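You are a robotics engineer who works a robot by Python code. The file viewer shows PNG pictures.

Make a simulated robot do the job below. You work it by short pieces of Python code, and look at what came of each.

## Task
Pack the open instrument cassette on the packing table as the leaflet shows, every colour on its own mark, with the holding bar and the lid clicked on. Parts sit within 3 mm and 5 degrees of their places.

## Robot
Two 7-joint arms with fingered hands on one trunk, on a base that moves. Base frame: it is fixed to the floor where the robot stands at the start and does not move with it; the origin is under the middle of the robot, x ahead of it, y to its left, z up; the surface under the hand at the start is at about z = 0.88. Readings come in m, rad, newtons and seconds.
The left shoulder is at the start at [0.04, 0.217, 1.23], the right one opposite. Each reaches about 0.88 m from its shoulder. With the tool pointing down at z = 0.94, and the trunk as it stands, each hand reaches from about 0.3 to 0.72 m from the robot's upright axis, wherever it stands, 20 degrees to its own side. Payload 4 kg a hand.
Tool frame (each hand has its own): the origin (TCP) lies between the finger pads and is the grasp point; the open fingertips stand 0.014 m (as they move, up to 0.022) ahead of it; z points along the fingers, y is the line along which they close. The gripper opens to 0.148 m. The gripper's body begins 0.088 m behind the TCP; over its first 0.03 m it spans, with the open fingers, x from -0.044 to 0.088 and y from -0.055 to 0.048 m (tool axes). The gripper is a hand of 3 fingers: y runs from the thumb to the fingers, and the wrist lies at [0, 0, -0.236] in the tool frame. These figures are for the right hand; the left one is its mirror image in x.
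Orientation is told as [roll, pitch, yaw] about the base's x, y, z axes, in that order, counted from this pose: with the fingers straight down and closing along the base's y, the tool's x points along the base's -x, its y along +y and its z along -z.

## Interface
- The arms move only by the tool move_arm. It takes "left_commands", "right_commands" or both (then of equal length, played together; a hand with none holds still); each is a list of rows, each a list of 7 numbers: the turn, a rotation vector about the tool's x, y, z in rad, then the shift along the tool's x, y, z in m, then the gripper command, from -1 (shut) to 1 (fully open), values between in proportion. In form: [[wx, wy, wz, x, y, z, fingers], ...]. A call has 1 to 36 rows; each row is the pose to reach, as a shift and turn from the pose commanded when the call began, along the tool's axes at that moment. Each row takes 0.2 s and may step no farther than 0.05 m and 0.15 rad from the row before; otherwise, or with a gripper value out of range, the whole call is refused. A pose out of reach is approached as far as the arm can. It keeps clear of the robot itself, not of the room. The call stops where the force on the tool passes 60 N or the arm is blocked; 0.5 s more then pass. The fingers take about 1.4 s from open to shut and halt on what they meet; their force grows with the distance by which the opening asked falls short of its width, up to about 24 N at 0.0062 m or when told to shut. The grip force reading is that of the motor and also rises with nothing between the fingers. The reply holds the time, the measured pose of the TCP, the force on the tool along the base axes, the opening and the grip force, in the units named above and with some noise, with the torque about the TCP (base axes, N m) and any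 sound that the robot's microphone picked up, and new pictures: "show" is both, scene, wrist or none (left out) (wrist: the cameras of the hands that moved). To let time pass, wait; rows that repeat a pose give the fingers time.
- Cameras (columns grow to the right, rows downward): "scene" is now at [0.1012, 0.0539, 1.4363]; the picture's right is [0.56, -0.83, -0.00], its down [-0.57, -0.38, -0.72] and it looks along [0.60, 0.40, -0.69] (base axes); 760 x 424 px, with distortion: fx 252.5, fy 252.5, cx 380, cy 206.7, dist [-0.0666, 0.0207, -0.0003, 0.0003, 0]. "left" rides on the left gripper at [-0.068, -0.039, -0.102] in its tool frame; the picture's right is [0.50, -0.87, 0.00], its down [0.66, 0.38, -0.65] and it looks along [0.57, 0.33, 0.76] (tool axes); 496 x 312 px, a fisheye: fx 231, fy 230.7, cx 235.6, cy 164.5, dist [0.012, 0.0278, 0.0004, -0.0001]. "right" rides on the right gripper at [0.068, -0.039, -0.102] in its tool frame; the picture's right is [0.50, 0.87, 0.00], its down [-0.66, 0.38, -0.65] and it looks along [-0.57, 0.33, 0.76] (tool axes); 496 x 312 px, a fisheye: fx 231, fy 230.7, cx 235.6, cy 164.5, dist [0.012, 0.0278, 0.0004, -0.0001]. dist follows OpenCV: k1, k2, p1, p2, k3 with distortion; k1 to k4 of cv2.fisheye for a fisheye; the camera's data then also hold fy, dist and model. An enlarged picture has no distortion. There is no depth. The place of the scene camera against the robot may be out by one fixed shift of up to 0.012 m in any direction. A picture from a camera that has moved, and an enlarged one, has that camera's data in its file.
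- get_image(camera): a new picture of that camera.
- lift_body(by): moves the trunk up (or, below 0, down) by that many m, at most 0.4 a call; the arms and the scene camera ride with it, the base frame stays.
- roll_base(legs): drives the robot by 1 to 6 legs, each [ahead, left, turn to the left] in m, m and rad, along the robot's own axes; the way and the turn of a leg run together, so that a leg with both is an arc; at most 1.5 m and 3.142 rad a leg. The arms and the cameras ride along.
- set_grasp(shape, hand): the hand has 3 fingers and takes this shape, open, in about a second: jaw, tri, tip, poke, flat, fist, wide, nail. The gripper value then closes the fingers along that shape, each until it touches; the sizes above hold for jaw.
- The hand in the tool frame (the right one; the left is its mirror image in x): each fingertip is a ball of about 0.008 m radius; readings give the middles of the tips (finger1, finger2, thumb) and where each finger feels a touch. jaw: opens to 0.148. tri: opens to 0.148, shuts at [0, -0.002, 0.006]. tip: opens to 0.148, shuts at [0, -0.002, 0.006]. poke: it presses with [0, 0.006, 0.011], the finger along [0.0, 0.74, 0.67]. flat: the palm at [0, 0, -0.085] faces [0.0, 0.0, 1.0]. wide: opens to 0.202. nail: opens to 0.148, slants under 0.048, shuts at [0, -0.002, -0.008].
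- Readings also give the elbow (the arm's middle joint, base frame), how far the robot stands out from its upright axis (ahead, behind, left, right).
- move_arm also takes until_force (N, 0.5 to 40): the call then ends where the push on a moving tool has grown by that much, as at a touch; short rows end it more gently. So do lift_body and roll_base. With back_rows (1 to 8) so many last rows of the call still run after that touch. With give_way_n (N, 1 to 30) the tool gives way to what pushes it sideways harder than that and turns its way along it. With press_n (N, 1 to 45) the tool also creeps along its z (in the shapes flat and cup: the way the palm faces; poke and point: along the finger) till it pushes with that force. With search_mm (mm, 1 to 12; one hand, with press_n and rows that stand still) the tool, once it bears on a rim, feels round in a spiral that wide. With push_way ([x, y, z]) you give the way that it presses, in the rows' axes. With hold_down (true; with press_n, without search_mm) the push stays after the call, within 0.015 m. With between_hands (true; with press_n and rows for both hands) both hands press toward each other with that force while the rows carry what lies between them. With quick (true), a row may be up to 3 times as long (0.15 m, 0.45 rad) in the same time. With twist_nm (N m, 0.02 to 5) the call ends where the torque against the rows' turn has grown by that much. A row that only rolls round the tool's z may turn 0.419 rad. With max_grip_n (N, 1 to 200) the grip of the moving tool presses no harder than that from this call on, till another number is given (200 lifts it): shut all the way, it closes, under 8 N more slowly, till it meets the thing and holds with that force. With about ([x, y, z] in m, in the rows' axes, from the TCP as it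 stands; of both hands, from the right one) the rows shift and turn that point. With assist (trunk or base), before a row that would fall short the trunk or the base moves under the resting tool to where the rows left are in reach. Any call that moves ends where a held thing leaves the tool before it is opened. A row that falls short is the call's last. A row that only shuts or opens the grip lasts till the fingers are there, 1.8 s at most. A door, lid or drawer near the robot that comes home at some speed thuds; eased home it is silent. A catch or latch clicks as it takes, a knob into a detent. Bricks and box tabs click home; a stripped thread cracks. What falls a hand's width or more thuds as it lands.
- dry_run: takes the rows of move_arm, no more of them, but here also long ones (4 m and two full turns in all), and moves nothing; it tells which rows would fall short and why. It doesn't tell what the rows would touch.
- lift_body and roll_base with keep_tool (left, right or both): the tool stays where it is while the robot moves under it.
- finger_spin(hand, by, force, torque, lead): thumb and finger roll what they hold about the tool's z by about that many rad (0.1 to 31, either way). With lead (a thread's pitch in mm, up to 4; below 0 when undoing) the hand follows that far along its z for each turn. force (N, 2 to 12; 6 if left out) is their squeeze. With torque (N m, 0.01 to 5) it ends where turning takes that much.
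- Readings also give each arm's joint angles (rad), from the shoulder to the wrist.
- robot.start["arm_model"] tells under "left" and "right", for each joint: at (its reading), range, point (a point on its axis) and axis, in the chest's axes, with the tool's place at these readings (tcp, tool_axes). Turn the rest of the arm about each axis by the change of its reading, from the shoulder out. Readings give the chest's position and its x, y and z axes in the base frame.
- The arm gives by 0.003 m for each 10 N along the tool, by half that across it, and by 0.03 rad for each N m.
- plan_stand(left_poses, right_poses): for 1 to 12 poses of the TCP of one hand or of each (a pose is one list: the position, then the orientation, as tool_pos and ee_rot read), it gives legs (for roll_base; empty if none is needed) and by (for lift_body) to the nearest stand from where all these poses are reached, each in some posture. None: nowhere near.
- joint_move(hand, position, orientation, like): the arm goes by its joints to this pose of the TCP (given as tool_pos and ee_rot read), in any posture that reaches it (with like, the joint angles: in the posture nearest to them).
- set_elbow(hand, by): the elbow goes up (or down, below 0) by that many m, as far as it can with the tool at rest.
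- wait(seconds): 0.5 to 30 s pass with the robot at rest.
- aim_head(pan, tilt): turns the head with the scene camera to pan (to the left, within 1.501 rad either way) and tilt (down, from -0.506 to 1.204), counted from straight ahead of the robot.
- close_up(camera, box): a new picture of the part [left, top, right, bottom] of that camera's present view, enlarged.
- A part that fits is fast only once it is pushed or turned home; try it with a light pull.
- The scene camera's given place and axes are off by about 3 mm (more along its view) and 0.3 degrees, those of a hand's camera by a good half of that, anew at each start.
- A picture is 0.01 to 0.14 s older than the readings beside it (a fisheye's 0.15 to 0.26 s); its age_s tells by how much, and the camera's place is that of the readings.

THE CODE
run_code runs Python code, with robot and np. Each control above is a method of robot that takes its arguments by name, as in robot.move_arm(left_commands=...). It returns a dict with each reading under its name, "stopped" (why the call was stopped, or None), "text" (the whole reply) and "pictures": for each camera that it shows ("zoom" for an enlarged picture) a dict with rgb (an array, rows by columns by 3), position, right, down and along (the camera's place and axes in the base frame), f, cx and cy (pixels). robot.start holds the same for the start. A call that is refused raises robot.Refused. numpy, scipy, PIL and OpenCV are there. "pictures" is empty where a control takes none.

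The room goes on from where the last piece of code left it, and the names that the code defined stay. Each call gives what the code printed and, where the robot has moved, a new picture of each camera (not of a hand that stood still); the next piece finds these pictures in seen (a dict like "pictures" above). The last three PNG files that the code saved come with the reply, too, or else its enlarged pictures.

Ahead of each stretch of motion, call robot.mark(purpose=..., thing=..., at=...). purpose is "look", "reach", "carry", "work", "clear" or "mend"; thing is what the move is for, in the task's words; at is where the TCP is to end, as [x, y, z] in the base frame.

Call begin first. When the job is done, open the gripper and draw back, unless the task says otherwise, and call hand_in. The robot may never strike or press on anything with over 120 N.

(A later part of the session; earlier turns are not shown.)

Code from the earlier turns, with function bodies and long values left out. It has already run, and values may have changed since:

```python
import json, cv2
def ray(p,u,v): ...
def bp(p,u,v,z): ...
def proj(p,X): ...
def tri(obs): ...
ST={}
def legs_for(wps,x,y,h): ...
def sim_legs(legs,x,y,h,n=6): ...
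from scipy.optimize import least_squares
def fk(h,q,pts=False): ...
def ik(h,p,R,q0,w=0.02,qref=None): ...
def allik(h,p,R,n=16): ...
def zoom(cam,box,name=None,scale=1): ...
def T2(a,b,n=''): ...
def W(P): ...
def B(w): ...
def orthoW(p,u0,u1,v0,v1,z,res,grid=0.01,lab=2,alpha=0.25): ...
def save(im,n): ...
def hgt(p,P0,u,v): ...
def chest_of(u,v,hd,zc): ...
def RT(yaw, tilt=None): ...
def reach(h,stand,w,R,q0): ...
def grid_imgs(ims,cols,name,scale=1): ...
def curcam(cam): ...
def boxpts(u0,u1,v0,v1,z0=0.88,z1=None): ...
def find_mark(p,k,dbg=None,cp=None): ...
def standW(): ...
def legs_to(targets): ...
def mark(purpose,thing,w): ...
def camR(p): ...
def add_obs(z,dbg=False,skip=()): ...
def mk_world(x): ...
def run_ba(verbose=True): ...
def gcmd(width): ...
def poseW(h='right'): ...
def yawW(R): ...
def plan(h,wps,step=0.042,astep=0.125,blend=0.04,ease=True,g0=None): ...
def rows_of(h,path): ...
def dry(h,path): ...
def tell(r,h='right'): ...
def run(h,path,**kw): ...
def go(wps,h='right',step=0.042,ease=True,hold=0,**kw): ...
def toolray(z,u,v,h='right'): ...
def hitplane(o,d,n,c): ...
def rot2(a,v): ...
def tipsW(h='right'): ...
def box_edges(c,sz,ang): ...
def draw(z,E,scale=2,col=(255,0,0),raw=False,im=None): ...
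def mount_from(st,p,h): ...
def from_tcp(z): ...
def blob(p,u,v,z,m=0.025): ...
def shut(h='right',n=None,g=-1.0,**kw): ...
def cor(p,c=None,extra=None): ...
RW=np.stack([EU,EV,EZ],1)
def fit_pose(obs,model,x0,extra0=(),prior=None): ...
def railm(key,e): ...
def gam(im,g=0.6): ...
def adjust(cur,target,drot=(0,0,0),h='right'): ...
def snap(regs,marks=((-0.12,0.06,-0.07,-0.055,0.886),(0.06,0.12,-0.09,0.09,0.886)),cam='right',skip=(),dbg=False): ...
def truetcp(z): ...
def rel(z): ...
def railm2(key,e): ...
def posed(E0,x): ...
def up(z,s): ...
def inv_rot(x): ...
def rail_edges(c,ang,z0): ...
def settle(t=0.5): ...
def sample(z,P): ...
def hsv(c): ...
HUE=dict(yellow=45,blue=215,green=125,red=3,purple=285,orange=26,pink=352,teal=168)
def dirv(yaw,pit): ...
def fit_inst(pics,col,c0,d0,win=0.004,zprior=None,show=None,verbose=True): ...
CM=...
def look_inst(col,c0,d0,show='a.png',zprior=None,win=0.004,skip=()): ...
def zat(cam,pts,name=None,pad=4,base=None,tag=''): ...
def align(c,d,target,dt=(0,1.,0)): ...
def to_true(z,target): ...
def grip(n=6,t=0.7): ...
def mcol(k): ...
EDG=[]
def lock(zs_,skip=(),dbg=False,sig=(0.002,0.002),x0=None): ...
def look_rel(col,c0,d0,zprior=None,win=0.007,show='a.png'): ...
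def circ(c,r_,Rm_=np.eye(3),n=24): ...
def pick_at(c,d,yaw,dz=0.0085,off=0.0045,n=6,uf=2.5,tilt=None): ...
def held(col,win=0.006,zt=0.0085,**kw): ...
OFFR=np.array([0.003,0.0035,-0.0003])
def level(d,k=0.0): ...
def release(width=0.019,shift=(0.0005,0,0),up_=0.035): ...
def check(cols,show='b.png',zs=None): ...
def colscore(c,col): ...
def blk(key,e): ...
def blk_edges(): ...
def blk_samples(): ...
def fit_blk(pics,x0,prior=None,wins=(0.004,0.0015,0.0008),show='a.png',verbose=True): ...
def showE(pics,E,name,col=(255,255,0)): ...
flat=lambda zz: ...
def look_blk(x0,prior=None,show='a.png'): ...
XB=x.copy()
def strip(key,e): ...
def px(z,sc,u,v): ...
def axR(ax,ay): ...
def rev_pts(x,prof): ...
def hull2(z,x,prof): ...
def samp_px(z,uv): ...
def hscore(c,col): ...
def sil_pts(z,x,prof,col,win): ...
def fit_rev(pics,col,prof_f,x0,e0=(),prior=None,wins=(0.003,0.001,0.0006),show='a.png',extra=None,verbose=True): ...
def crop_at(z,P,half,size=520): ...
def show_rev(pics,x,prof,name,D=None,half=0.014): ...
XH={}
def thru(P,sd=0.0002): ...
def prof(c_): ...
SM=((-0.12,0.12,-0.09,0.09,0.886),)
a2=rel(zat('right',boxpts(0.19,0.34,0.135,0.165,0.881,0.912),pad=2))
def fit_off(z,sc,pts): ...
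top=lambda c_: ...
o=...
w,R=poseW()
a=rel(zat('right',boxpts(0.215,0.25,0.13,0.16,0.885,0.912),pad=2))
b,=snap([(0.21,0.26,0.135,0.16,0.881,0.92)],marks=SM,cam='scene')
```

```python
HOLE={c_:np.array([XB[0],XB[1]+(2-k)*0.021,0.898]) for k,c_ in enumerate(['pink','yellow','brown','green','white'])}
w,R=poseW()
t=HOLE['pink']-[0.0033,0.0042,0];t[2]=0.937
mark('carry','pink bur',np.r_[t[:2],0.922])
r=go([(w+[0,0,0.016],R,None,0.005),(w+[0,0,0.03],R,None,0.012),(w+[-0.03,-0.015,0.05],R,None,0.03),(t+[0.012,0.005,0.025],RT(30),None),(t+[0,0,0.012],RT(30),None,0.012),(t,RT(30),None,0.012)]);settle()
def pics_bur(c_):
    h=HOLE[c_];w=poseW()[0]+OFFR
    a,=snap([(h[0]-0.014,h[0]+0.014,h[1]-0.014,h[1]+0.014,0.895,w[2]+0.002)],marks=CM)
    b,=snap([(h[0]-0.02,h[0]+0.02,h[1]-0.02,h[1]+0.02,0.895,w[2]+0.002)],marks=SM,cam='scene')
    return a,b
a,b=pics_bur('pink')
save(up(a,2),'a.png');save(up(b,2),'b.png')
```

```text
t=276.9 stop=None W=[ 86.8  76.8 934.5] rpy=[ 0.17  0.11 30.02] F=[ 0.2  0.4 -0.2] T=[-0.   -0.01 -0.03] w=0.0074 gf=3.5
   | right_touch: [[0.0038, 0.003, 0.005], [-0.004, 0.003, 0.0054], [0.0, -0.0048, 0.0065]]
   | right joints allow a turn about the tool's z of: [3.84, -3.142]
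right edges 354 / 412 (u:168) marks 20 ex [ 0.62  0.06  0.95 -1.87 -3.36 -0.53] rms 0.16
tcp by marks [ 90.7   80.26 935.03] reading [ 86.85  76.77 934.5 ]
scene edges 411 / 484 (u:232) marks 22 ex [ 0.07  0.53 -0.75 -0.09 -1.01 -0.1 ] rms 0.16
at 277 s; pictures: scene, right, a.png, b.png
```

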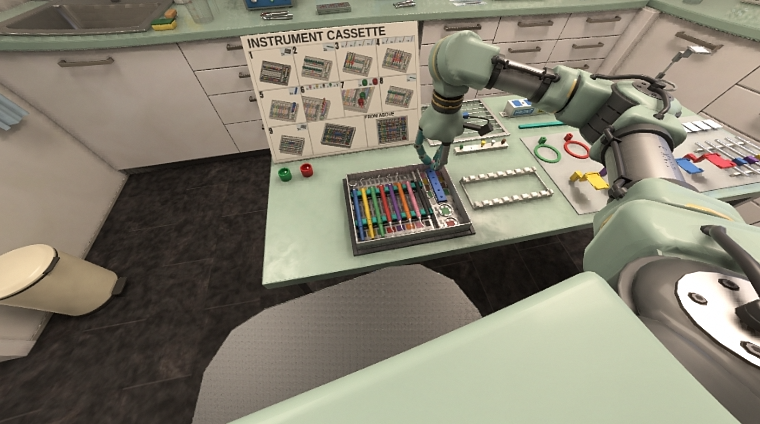

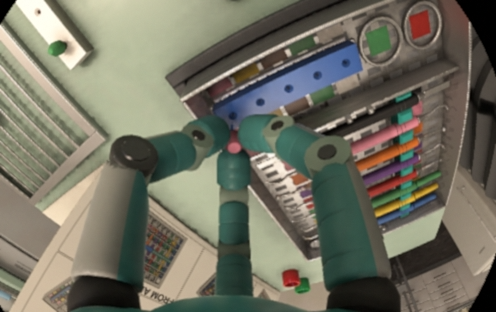

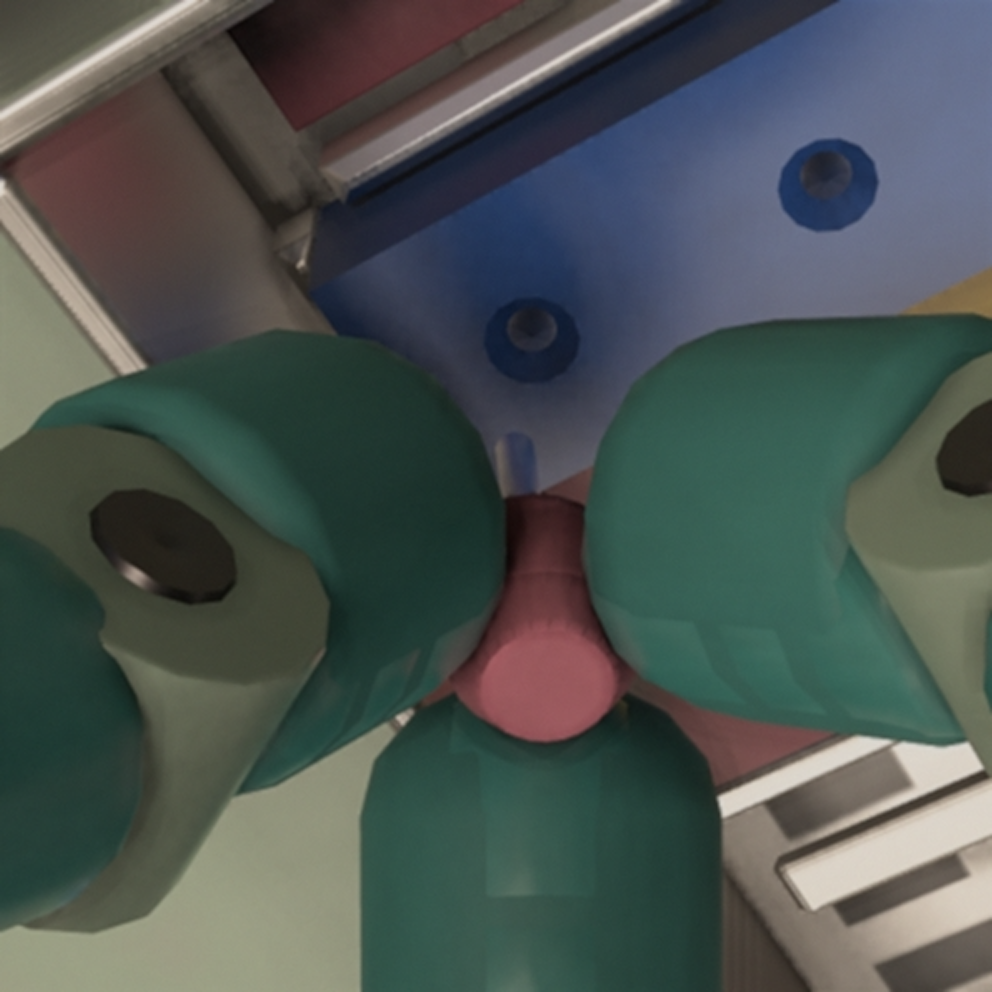

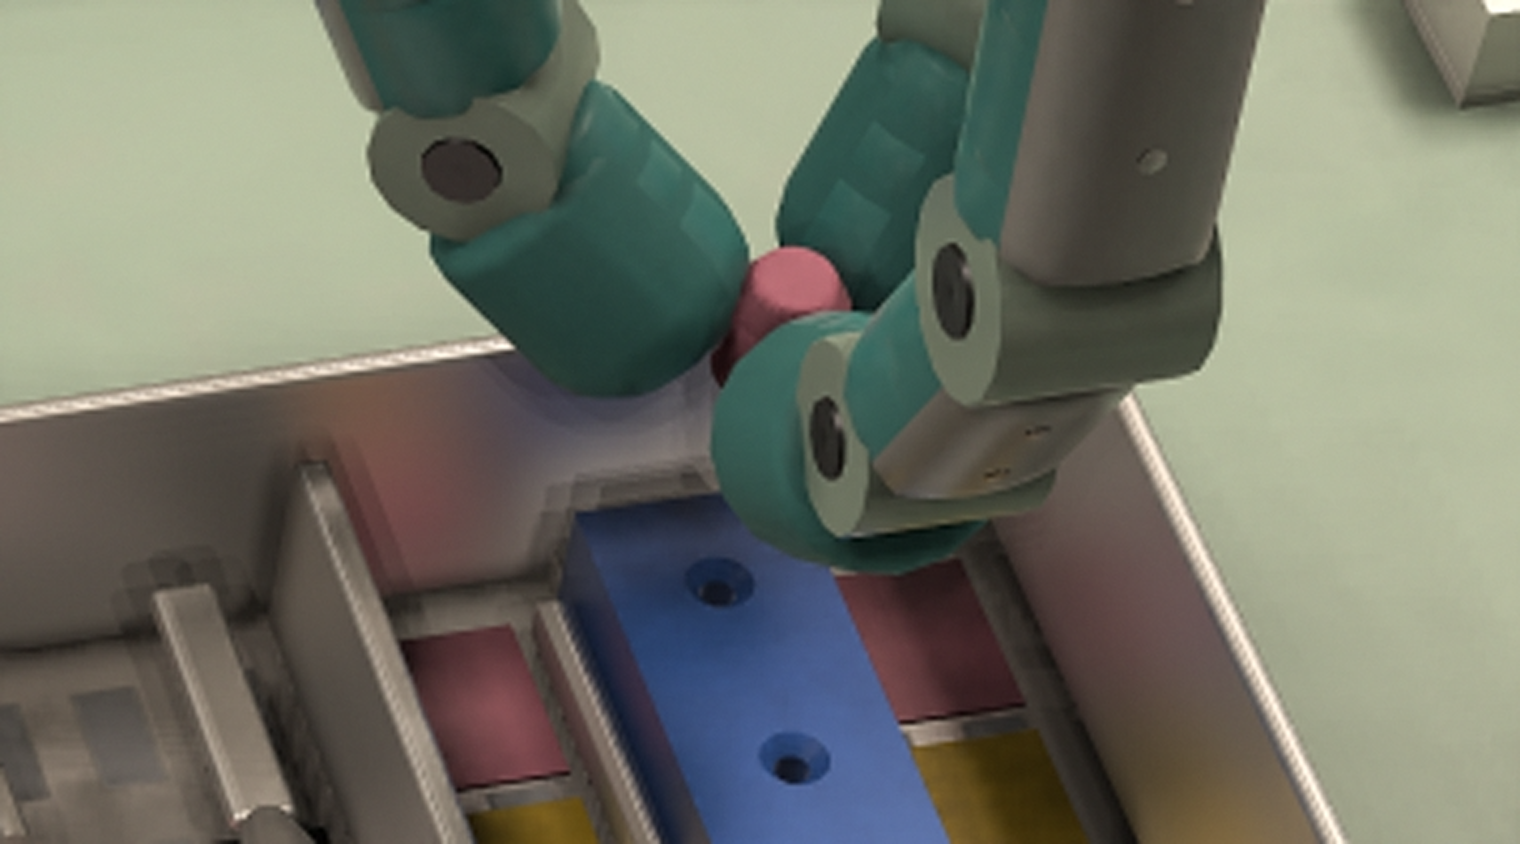

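```python
def shank(a,b,topa,topb,tipa,L,hole_a=None,hole_b=None):
    P,e=tri([px(a,2,*topa),px(b,2,*topb)]);T=W(P)
    o,d=ray(*px(a,2,*tipa));o=W(o);d=RW.T@d
    bq=d@(o-T);t=-bq+np.sqrt(bq*bq-((o-T)@(o-T)-L*L));S=o+t*d;ax=(T-S)/L
    print('top',np.round(T*1000,2),e,'L',L,'tip',np.round(S*1000,2),'lean',np.round(np.degrees(ax[:2]),1));return T,S,ax
for L in(0.025,0.026,0.027,0.028): T,S,ax=shank(a,b,(548.5,687),(795,280),(514,449),L)
P,e=tri([px(a,2,532,339),px(b,2,719,582)]);print('hole',np.round(W(P)*1000,2),e)
P,e=tri([px(a,2,828.5,184.5),px(b,2,794,757)]);print('hole2',np.round(W(P)*1000,2),e)
t,Rt=truetcp(a);print('top in tool',Rt.T@RW@(T-t)*1000)
r=robot.get_image(camera='left');pl=r['pictures']['left'];print(proj(pl,B(HOLE['pink'])),W(pl['position']))
im,fw,bw=crop_at(a,T+[0,0,-0.013],0.012,900);save(gam(im,0.7) if True else im,'a.png')
```

```text
top [ 90.9   78.76 935.68] [0.0, 0.0] L 0.025 tip [ 91.2   80.98 910.78] lean [-0.7 -5.1]
top [ 90.9   78.76 935.68] [0.0, 0.0] L 0.026 tip [ 90.69  81.29 909.8 ] lean [ 0.5 -5.6]
top [ 90.9   78.76 935.68] [0.0, 0.0] L 0.027 tip [ 90.19  81.6  908.84] lean [ 1.5 -6. ]
top [ 90.9   78.76 935.68] [0.0, 0.0] L 0.028 tip [ 89.69  81.9  907.88] lean [ 2.5 -6.4]
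hole [ 91.08  79.85 898.19] [0.0, 0.0]
hole2 [ 91.08  58.83 898.31] [0.0, 0.0]
top in tool [ 1.389   0.5818 -0.6449]
[[ 561.9128 -116.9737]] [-0.6665 -0.0766  1.2724]
at 277 s; pictures: a.png
```

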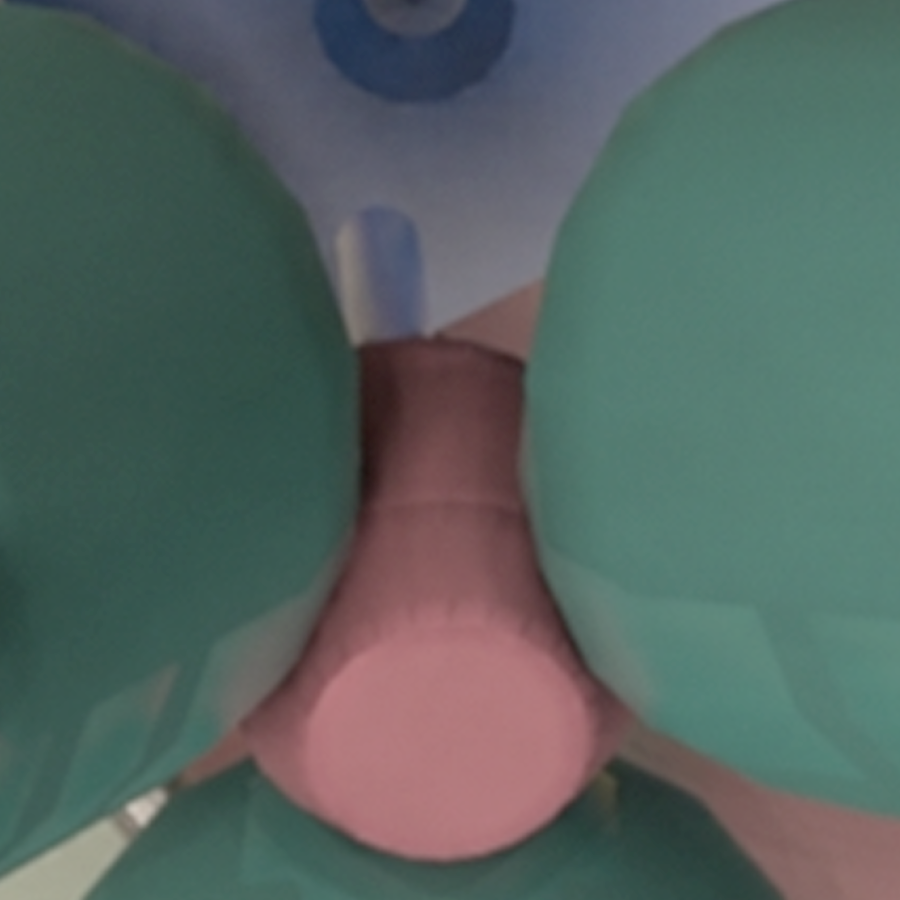

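```python
def bur_x(T,ax,H=0.0114):
    return np.r_[T-ax*H,-np.arcsin(ax[1]),np.arcsin(ax[0])]
ims=[]
for L in(0.026,0.028,0.030):
    T,S,ax=shank(a,b,(548.5,687),(795,280),(513.5,450),L)
    x=bur_x(T,ax);Rr=axR(x[3],x[4])
    im,fw,bw=crop_at(a,T+[0,0,-0.012],0.011,620);im=gam(im,0.7).copy()
    for h,r_ in prof('pink')+[(0.0114-L,0.0012)]:
        P=np.array([e[0] for e in circ(x[:3]+Rr[:,2]*h,r_,Rr,n=48)]);uv=fw(proj(cor(a),B(P)))
        cv2.polylines(im,[np.round(uv*16).astype(np.int32)],True,(0,255,255),1,cv2.LINE_AA,4)
    ims.append(im)
save(np.hstack(ims),'a.png')
for nm,p in(('far rim outer',px(a,2,60,290)),('far rim inner',px(a,2,78,272)),('far rim outer',px(a,2,120,370)),('far rim inner',px(a,2,143,360)),('right rim inner',px(a,2,100,98)),('scene far inner',px(b,2,200,397)),('scene far outer',px(b,2,200,379)),('scene right inner',px(b,2,1222,600)),('scene right outer',px(b,2,1238,600))):
    print(nm,np.round(W(bp(*p,0.916))*1000,1))
```

```text
top [ 90.9   78.76 935.68] [0.0, 0.0] L 0.026 tip [ 90.65  81.35 909.81] lean [ 0.5 -5.7]
top [ 90.9   78.76 935.68] [0.0, 0.0] L 0.028 tip [ 89.65  81.96 907.89] lean [ 2.5 -6.6]
top [ 90.9   78.76 935.68] [0.0, 0.0] L 0.03 tip [ 88.67  82.57 906.  ] lean [ 4.2 -7.3]
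far rim outer [115.1  95.7 916. ]
far rim inner [115.5  94.2 916. ]
far rim outer [109.5  95.8 916. ]
far rim inner [109.3  94.4 916. ]
right rim inner [122.8  87.1 916. ]
scene far inner [ 45.9  93.6 916. ]
scene far outer [ 46.5  95.7 916. ]
scene right inner [123.9  54.2 916. ]
scene right outer [125.3  53.9 916. ]
at 277 s; pictures: a.png
```

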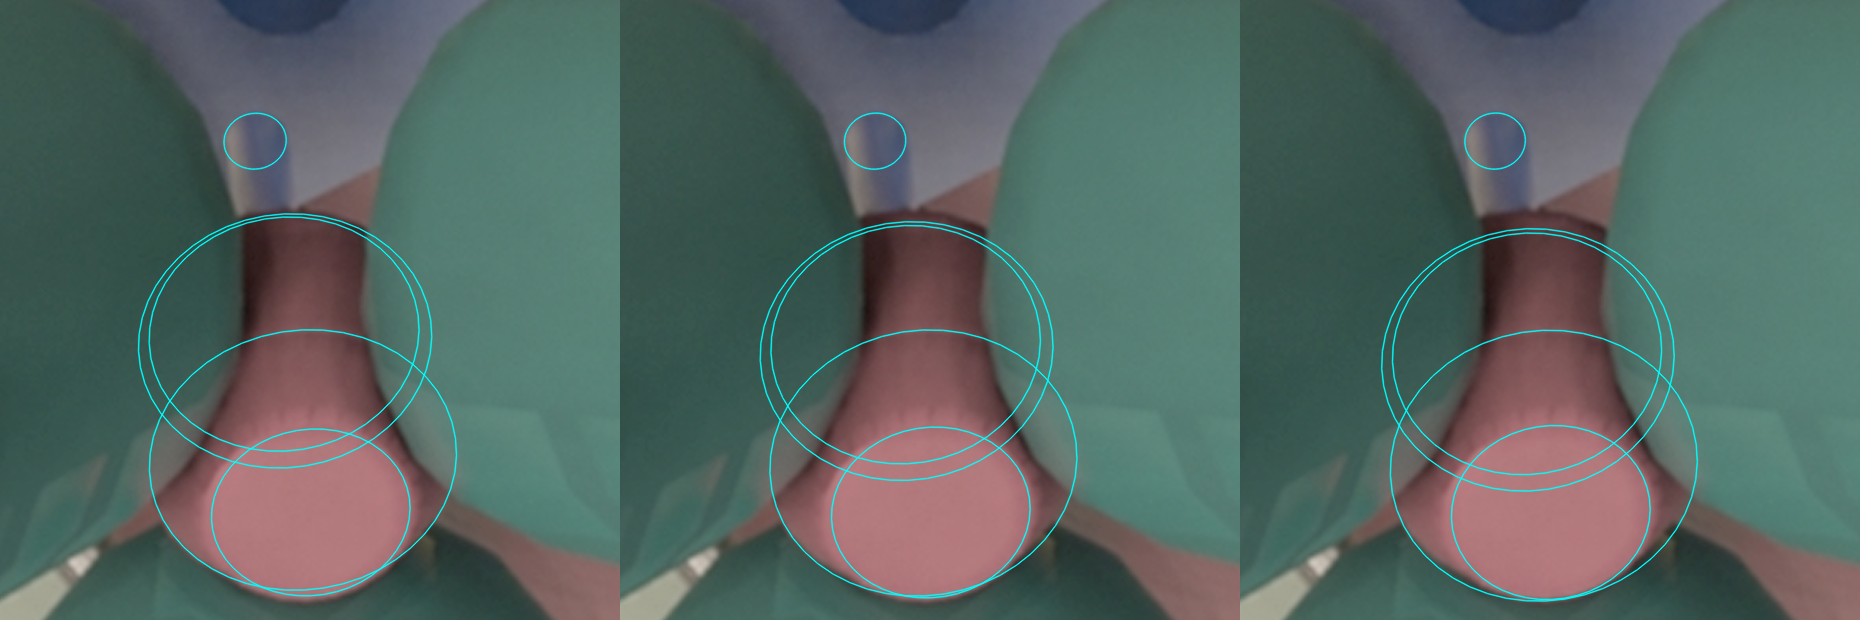

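```python
T,S,ax=shank(a,b,(548.5,687),(795,280),(513.5,450),0.0265)
Hh=np.array([0.09108,0.07985,0.8982]);w,R=poseW()
tt,Rt=truetcp(a);TIPT=Rt.T@RW@(S-tt);TOPT=Rt.T@RW@(T-tt);print(TIPT,TOPT)
r=go([(w+(Hh+[0,0,0.0012]-S),R,None,0.004)],until_force=1.5);settle()
a,b=pics_bur('pink')
def show_bur(a,b,Hh,TIPT,TOPT):
    tt,Rt=truetcp(a);S=tt+RW.T@Rt@TIPT;T=tt+RW.T@Rt@TOPT;print('tip',np.round(S*1000,2),'minus hole',np.round((S-Hh)*1000,2));ims=[]
    for z,half in((a,0.008),(b,0.014)):
        im,fw,bw=crop_at(z,Hh+[0,0,0.003],half,760);im=gam(im,0.75).copy()
        for c_,r_,col in((S,0.0012,(255,0,0)),(Hh,0.003,(0,255,0))):
            P=np.array([e[0] for e in circ(c_,r_,n=32)]);cv2.polylines(im,[np.round(fw(proj(cor(z),B(P)))*16).astype(np.int32)],True,col,1,cv2.LINE_AA,4)
        ims.append(im)
    save(np.hstack(ims),'a.png');return S,T
S,T=show_bur(a,b,Hh,TIPT,TOPT)
```

```text
top [ 90.9   78.76 935.68] [0.0, 0.0] L 0.0265 tip [ 90.4   81.5  909.33] lean [ 1.1 -5.9]
[-0.0012 -0.0004  0.0257] [ 0.0014  0.0006 -0.0006]
t=278.7 stop=None W=[ 89.5  76.1 926.6] rpy=[ 0.17  0.   30.02] F=[0.2 0.9 0.6] T=[ 0.03  0.02 -0.04] w=0.0074 gf=3.7
   | right_touch: [[0.0051, 0.0024, 0.0051], [-0.0043, 0.0023, 0.0057], [0.0001, -0.0057, 0.0063]]
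   | right joints allow a turn about the tool's z of: [3.84, -3.142]
right edges 333 / 384 (u:148) marks 19 ex [-0.38 -0.55 -0.32 -3.4  -1.51 -1.69] rms 0.16
tcp by marks [ 91.22  78.96 926.28] reading [ 89.65  76.02 926.5 ]
scene edges 420 / 495 (u:241) marks 23 ex [-0.08  0.31 -0.76 -0.47 -0.72 -0.06] rms 0.16
tip [ 90.92  80.23 900.57] minus hole [-0.16  0.38  2.37]
at 279 s; pictures: scene, right, a.png
```

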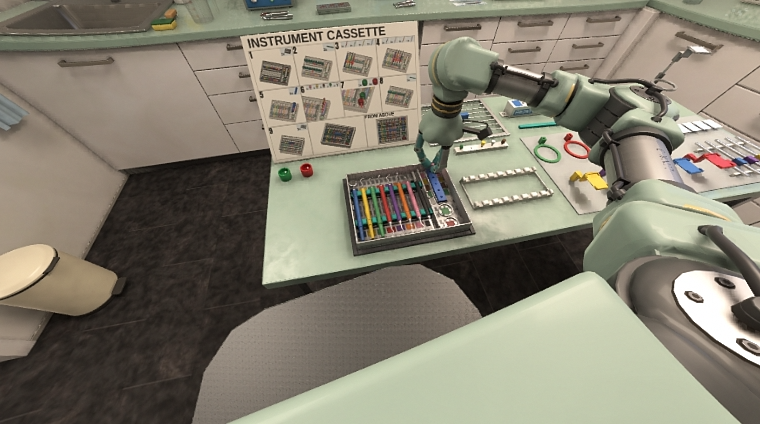

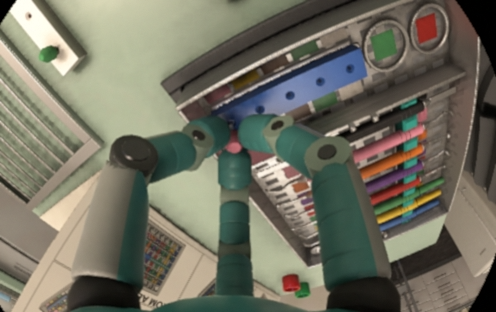

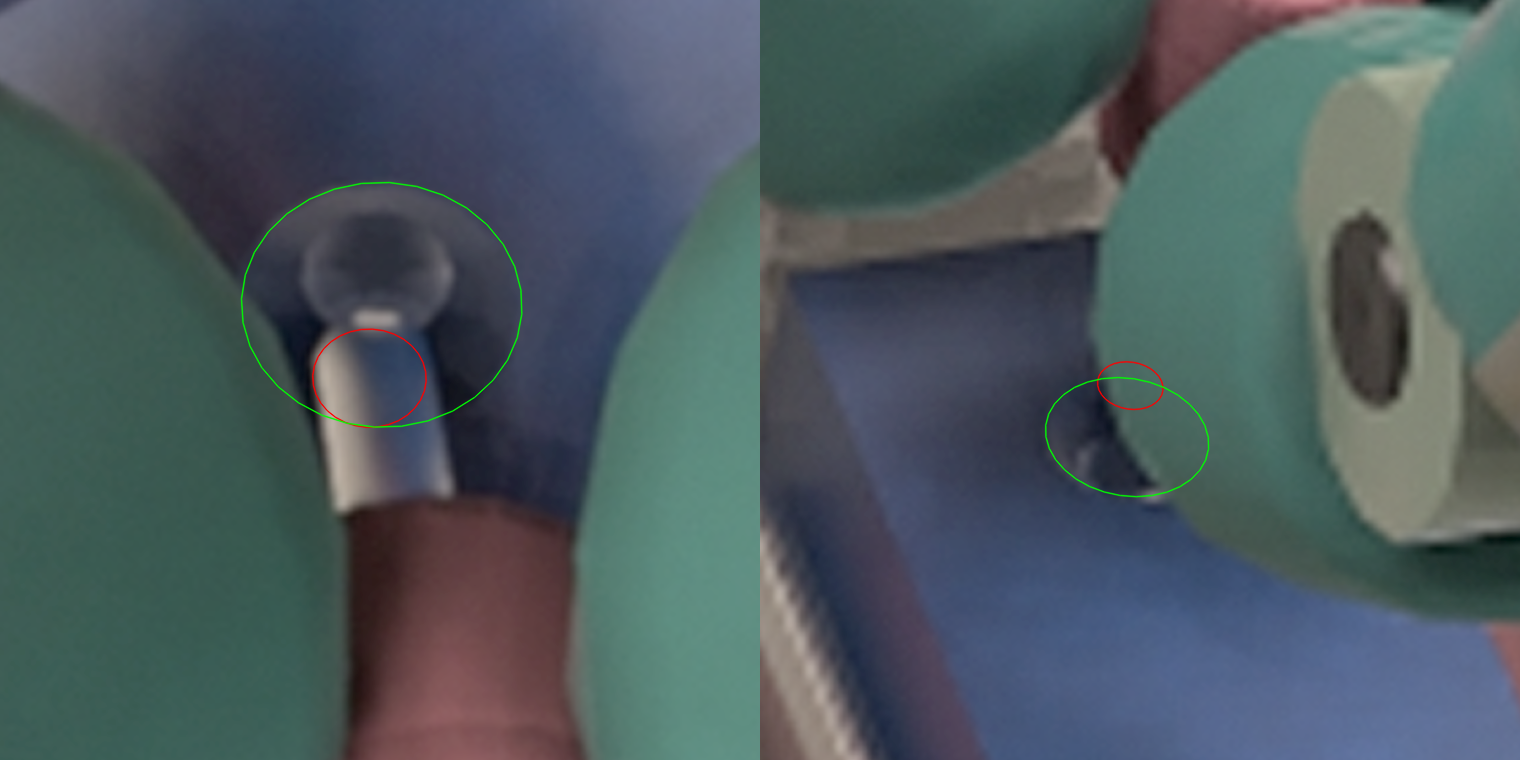

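```python
w,R=poseW()
r=go([(w+[0.0001,-0.0002,-0.009],R,None,0.0015)],until_force=1.8,ease=False);r=settle();tell(r)
a,b=pics_bur('pink')
S,T=show_bur(a,b,Hh,TIPT,TOPT);save(up(b,1.6),'b.png')
```

```text
t=281.2 stop=None W=[ 88.4  74.6 917.6] rpy=[ 0.17  0.   30.02] F=[-0.2 -0.5 -0.1] T=[0.01 0.01 0.02] w=0.0074 gf=3.0
   | right_touch: [[0.0048, 0.0031, 0.007], [-0.0045, 0.0036, 0.006], [-0.0002, -0.0049, 0.0067]]
   | right joints allow a turn about the tool's z of: [3.84, -3.142]
t=281.7 stop=None W=[ 88.5  74.6 917.5] rpy=[ 0.17  0.   30.02] F=[-1.2 -0.2  0. ] T=[-0.01 -0.01  0.01] w=0.0077 gf=3.8
   | right_mean force: [-0.36, -0.42, -0.19]
   | right_touch: [[0.0044, 0.0034, 0.005], [-0.0041, 0.003, 0.0049], [-0.0001, -0.0045, 0.0056]]
right edges 324 / 372 (u:139) marks 19 ex [ 1.18 -1.76  0.95 -1.83 -2.98 -0.63] rms 0.17
tcp by marks [ 91.3   78.35 916.77] reading [ 88.53  74.56 917.5 ]
scene edges 420 / 480 (u:235) marks 23 ex [-0.2   0.32 -0.69 -0.45 -0.62 -0.29] rms 0.17
tip [ 91.    79.63 891.07] minus hole [-0.08 -0.22 -7.13]
at 282 s; pictures: scene, right, a.png, b.png
```

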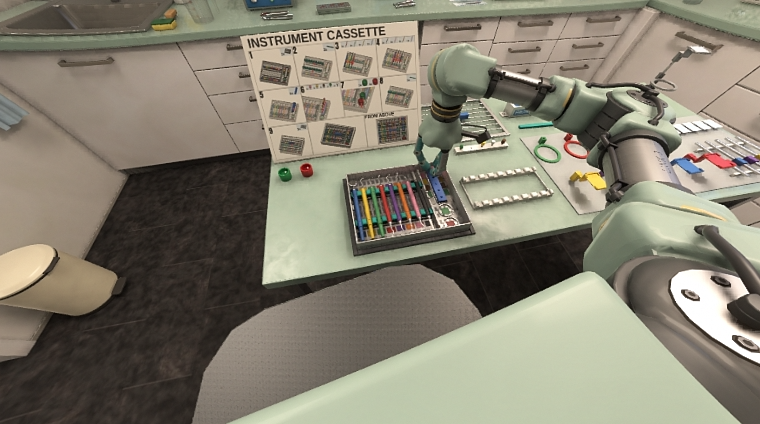

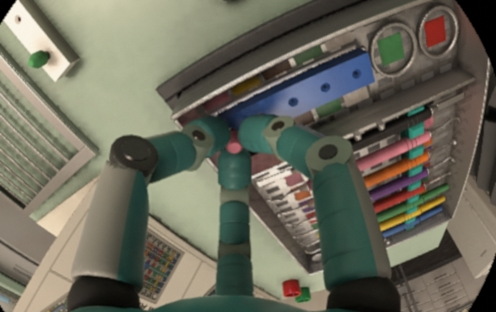

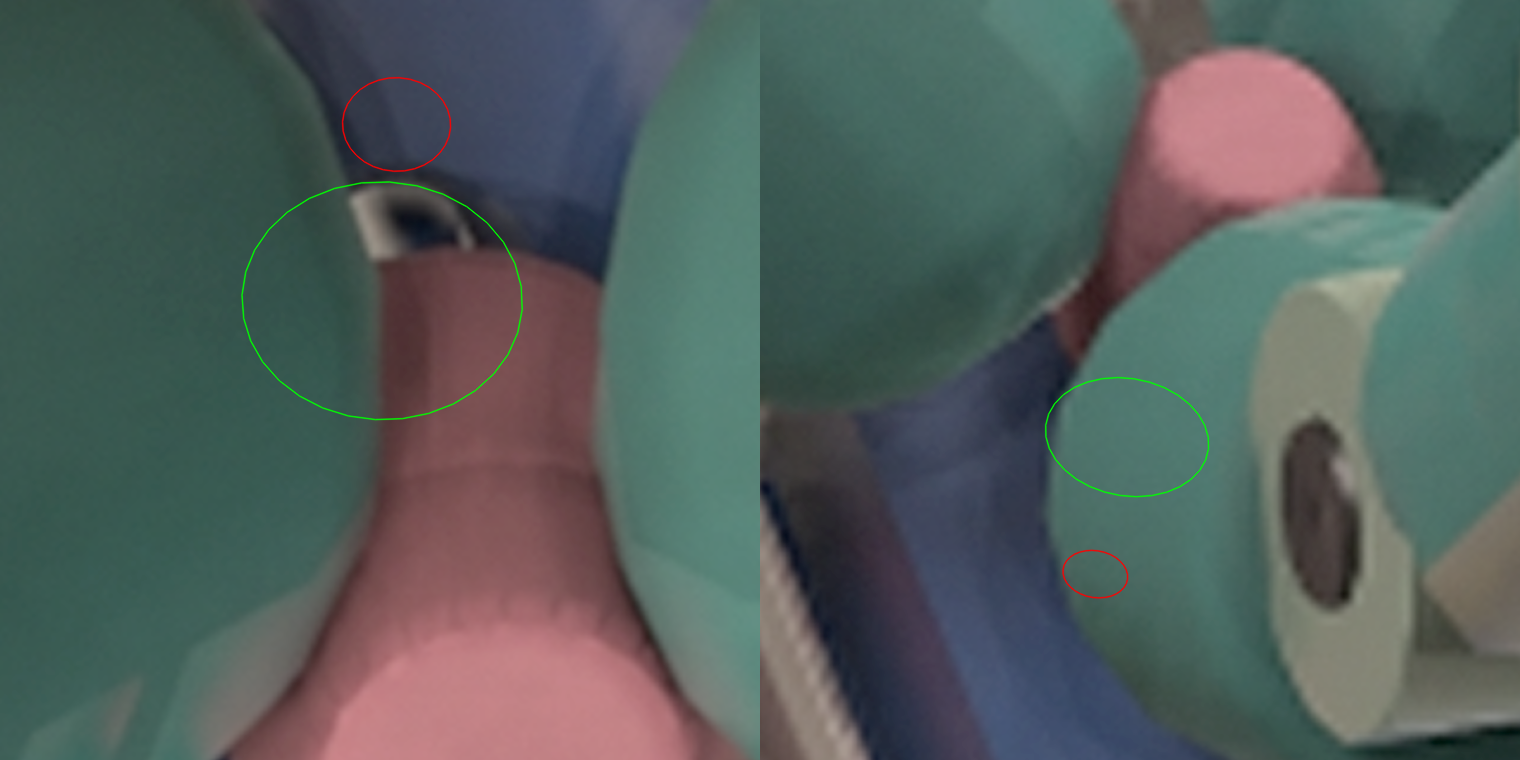

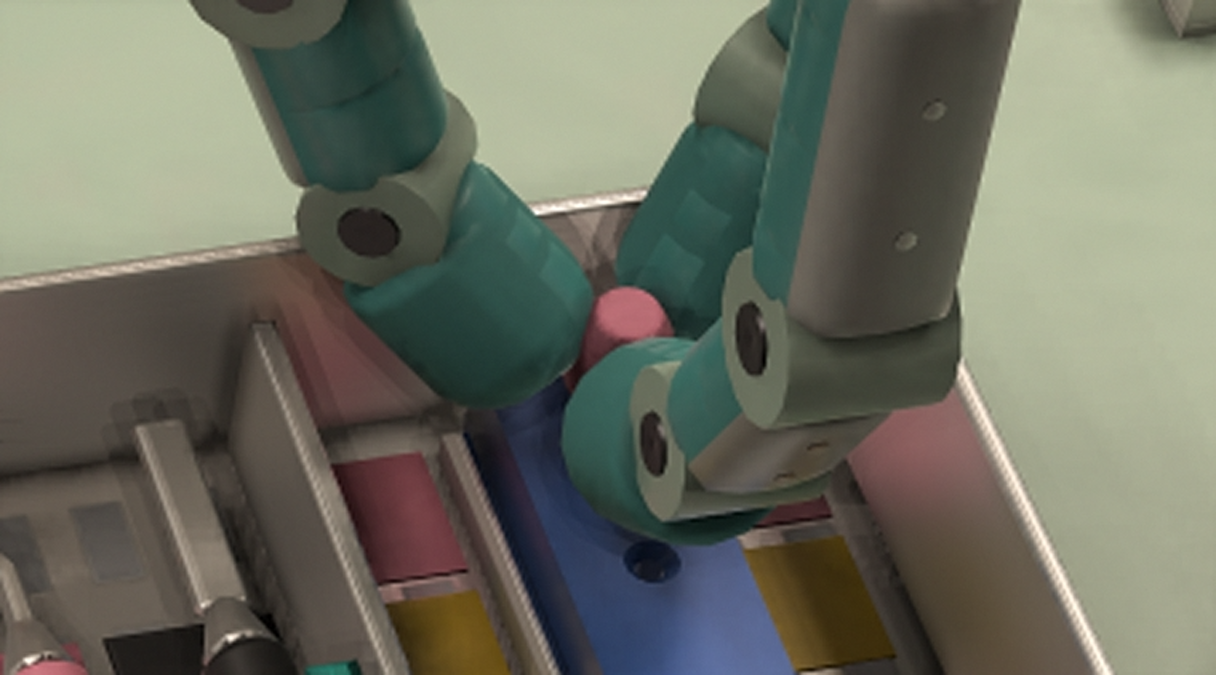

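```python
w,R=poseW()
mark('clear','pink bur',w+[0,0,0.035])
r=go([(w+[0,0,0],R,gcmd(0.013))],ease=False);print(ST['right_fingertips'])
r=go([(w+[0,0,0.012],R,None,0.005),(w+[0.003,0,0.032],R,gcmd(0.018),0.015)]);settle()
a,b=pics_bur('pink')
x=fit_rev([a,b],'pink',lambda e:prof('pink'),np.r_[Hh[:2],0.902,0,0],())
save(up(b,1.6),'b.png')
```

```text
t=282.5 stop=None W=[ 88.7  74.3 917.6] rpy=[ 0.17  0.   30.02] F=[ 0.1 -0.5  0.1] T=[-0.01  0.01  0.01] w=0.0115 gf=0.0
   | right_mean force: [-0.31, 0.18, 0.42]
   | right_touch: [-, [-0.0235, 0.0073, 0.0032], -]
   | right joints allow a turn about the tool's z of: [3.84, -3.142]
[[0.0118, 0.0068, 0.0059], [-0.0109, 0.0069, 0.0062], [0.0006, -0.0128, 0.0056]]
t=284.1 stop=None W=[ 91.1  75.  950.6] rpy=[ 0.17  0.   30.02] F=[-0.3  0.4  0.3] T=[-0.04  0.02  0.03] w=0.0186 gf=0.1
   | right joints allow a turn about the tool's z of: [3.84, -3.142]
right edges 430 / 503 (u:198) marks 22 ex [-0.62 -1.27  1.35 -1.35 -2.19 -0.14] rms 0.16
tcp by marks [ 93.91  78.67 949.11] reading [ 91.03  75.02 950.6 ]
scene edges 426 / 500 (u:233) marks 22 ex [-0.05  0.22 -0.71 -0.65 -0.66 -0.08] rms 0.18
pink base [ 91.71  78.62 903.03] lean(u,v) [ 2.8 -8. ] e [] sd [0.09 0.08 0.12] [0.8 1.2] n [57, 52] med 0.34
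at 285 s; pictures: scene, right, a.png, b.png
```

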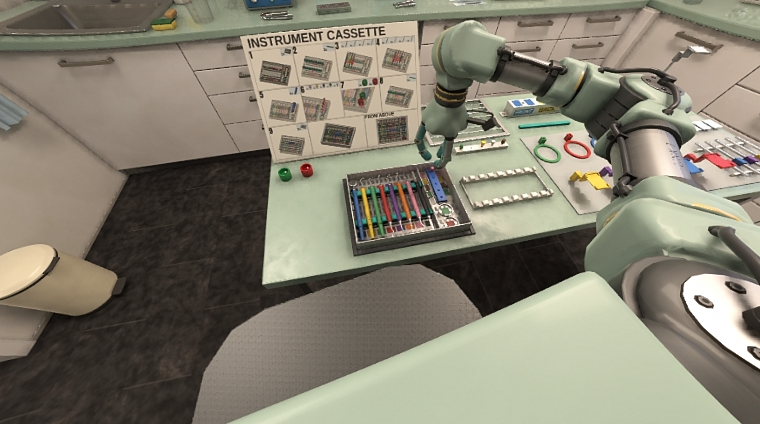

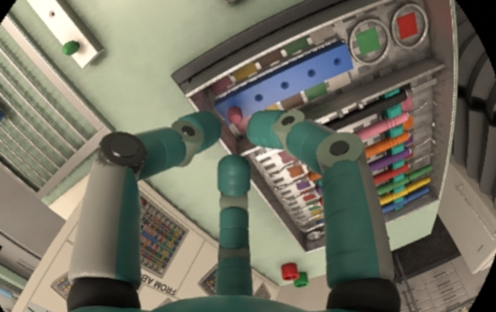

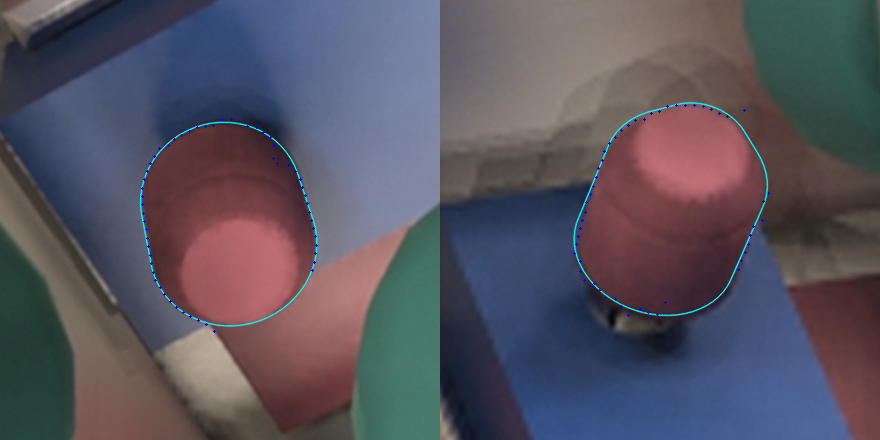

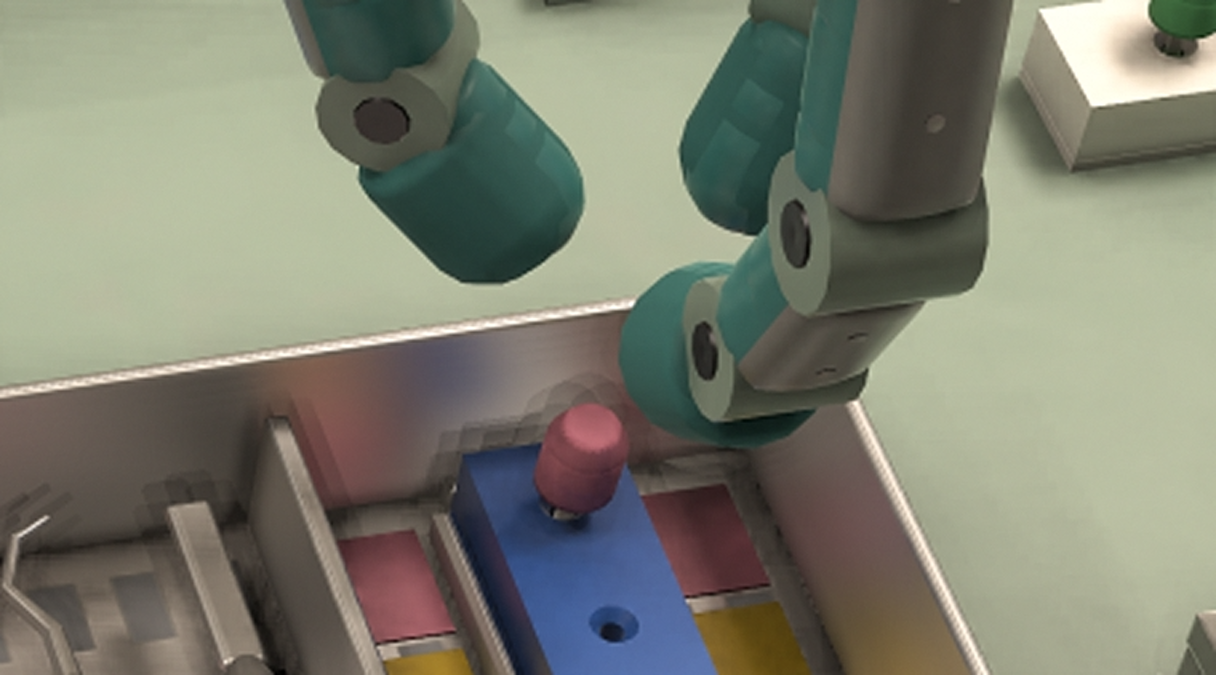

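```python
def croppx(z,P,half,size,u,v):
    _,fw,bw=crop_at(z,P,half,size);p=bw((u,v));return (cor(z),p[0],p[1])
Pc=x[:3]+[0,0,0.003]
ims=[]
for z in(a,b):
    im,fw,bw=crop_at(z,Pc,0.011,880);ims.append(gam(im,0.7))
save(np.hstack(ims),'a.png')
P,e=tri([croppx(a,Pc,0.014,440,240,271),croppx(b,Pc,0.014,440,253,150)]);print(np.round(W(P)*1000,2),e)
a3,=snap([(0.075,0.108,-0.02,0.095,0.898)],marks=CM);b3,=snap([(0.06,0.12,-0.02,0.095,0.898)],marks=SM,cam='scene')
xk=fit_blk([a3,b3],XB,show='b.png')
```

```text
[ 91.92  77.05 914.  ] [0.0001, 0.0001]
right edges 429 / 505 (u:197) marks 22 ex [-0.58 -1.32  1.3  -1.7  -2.38 -0.26] rms 0.16
tcp by marks [ 93.93  78.64 949.14] reading [ 91.03  75.02 950.6 ]
scene edges 419 / 498 (u:233) marks 23 ex [-0.13  0.13 -0.7  -0.81 -0.52 -0.13] rms 0.17
block [ 91.36  37.5  885.99] [-0.17 -0.06 -0.2 ] sd [0.1  0.04 0.06] [0.1  0.44 0.06] n [177, 207] med 0.09
at 285 s; pictures: a.png, b.png
```

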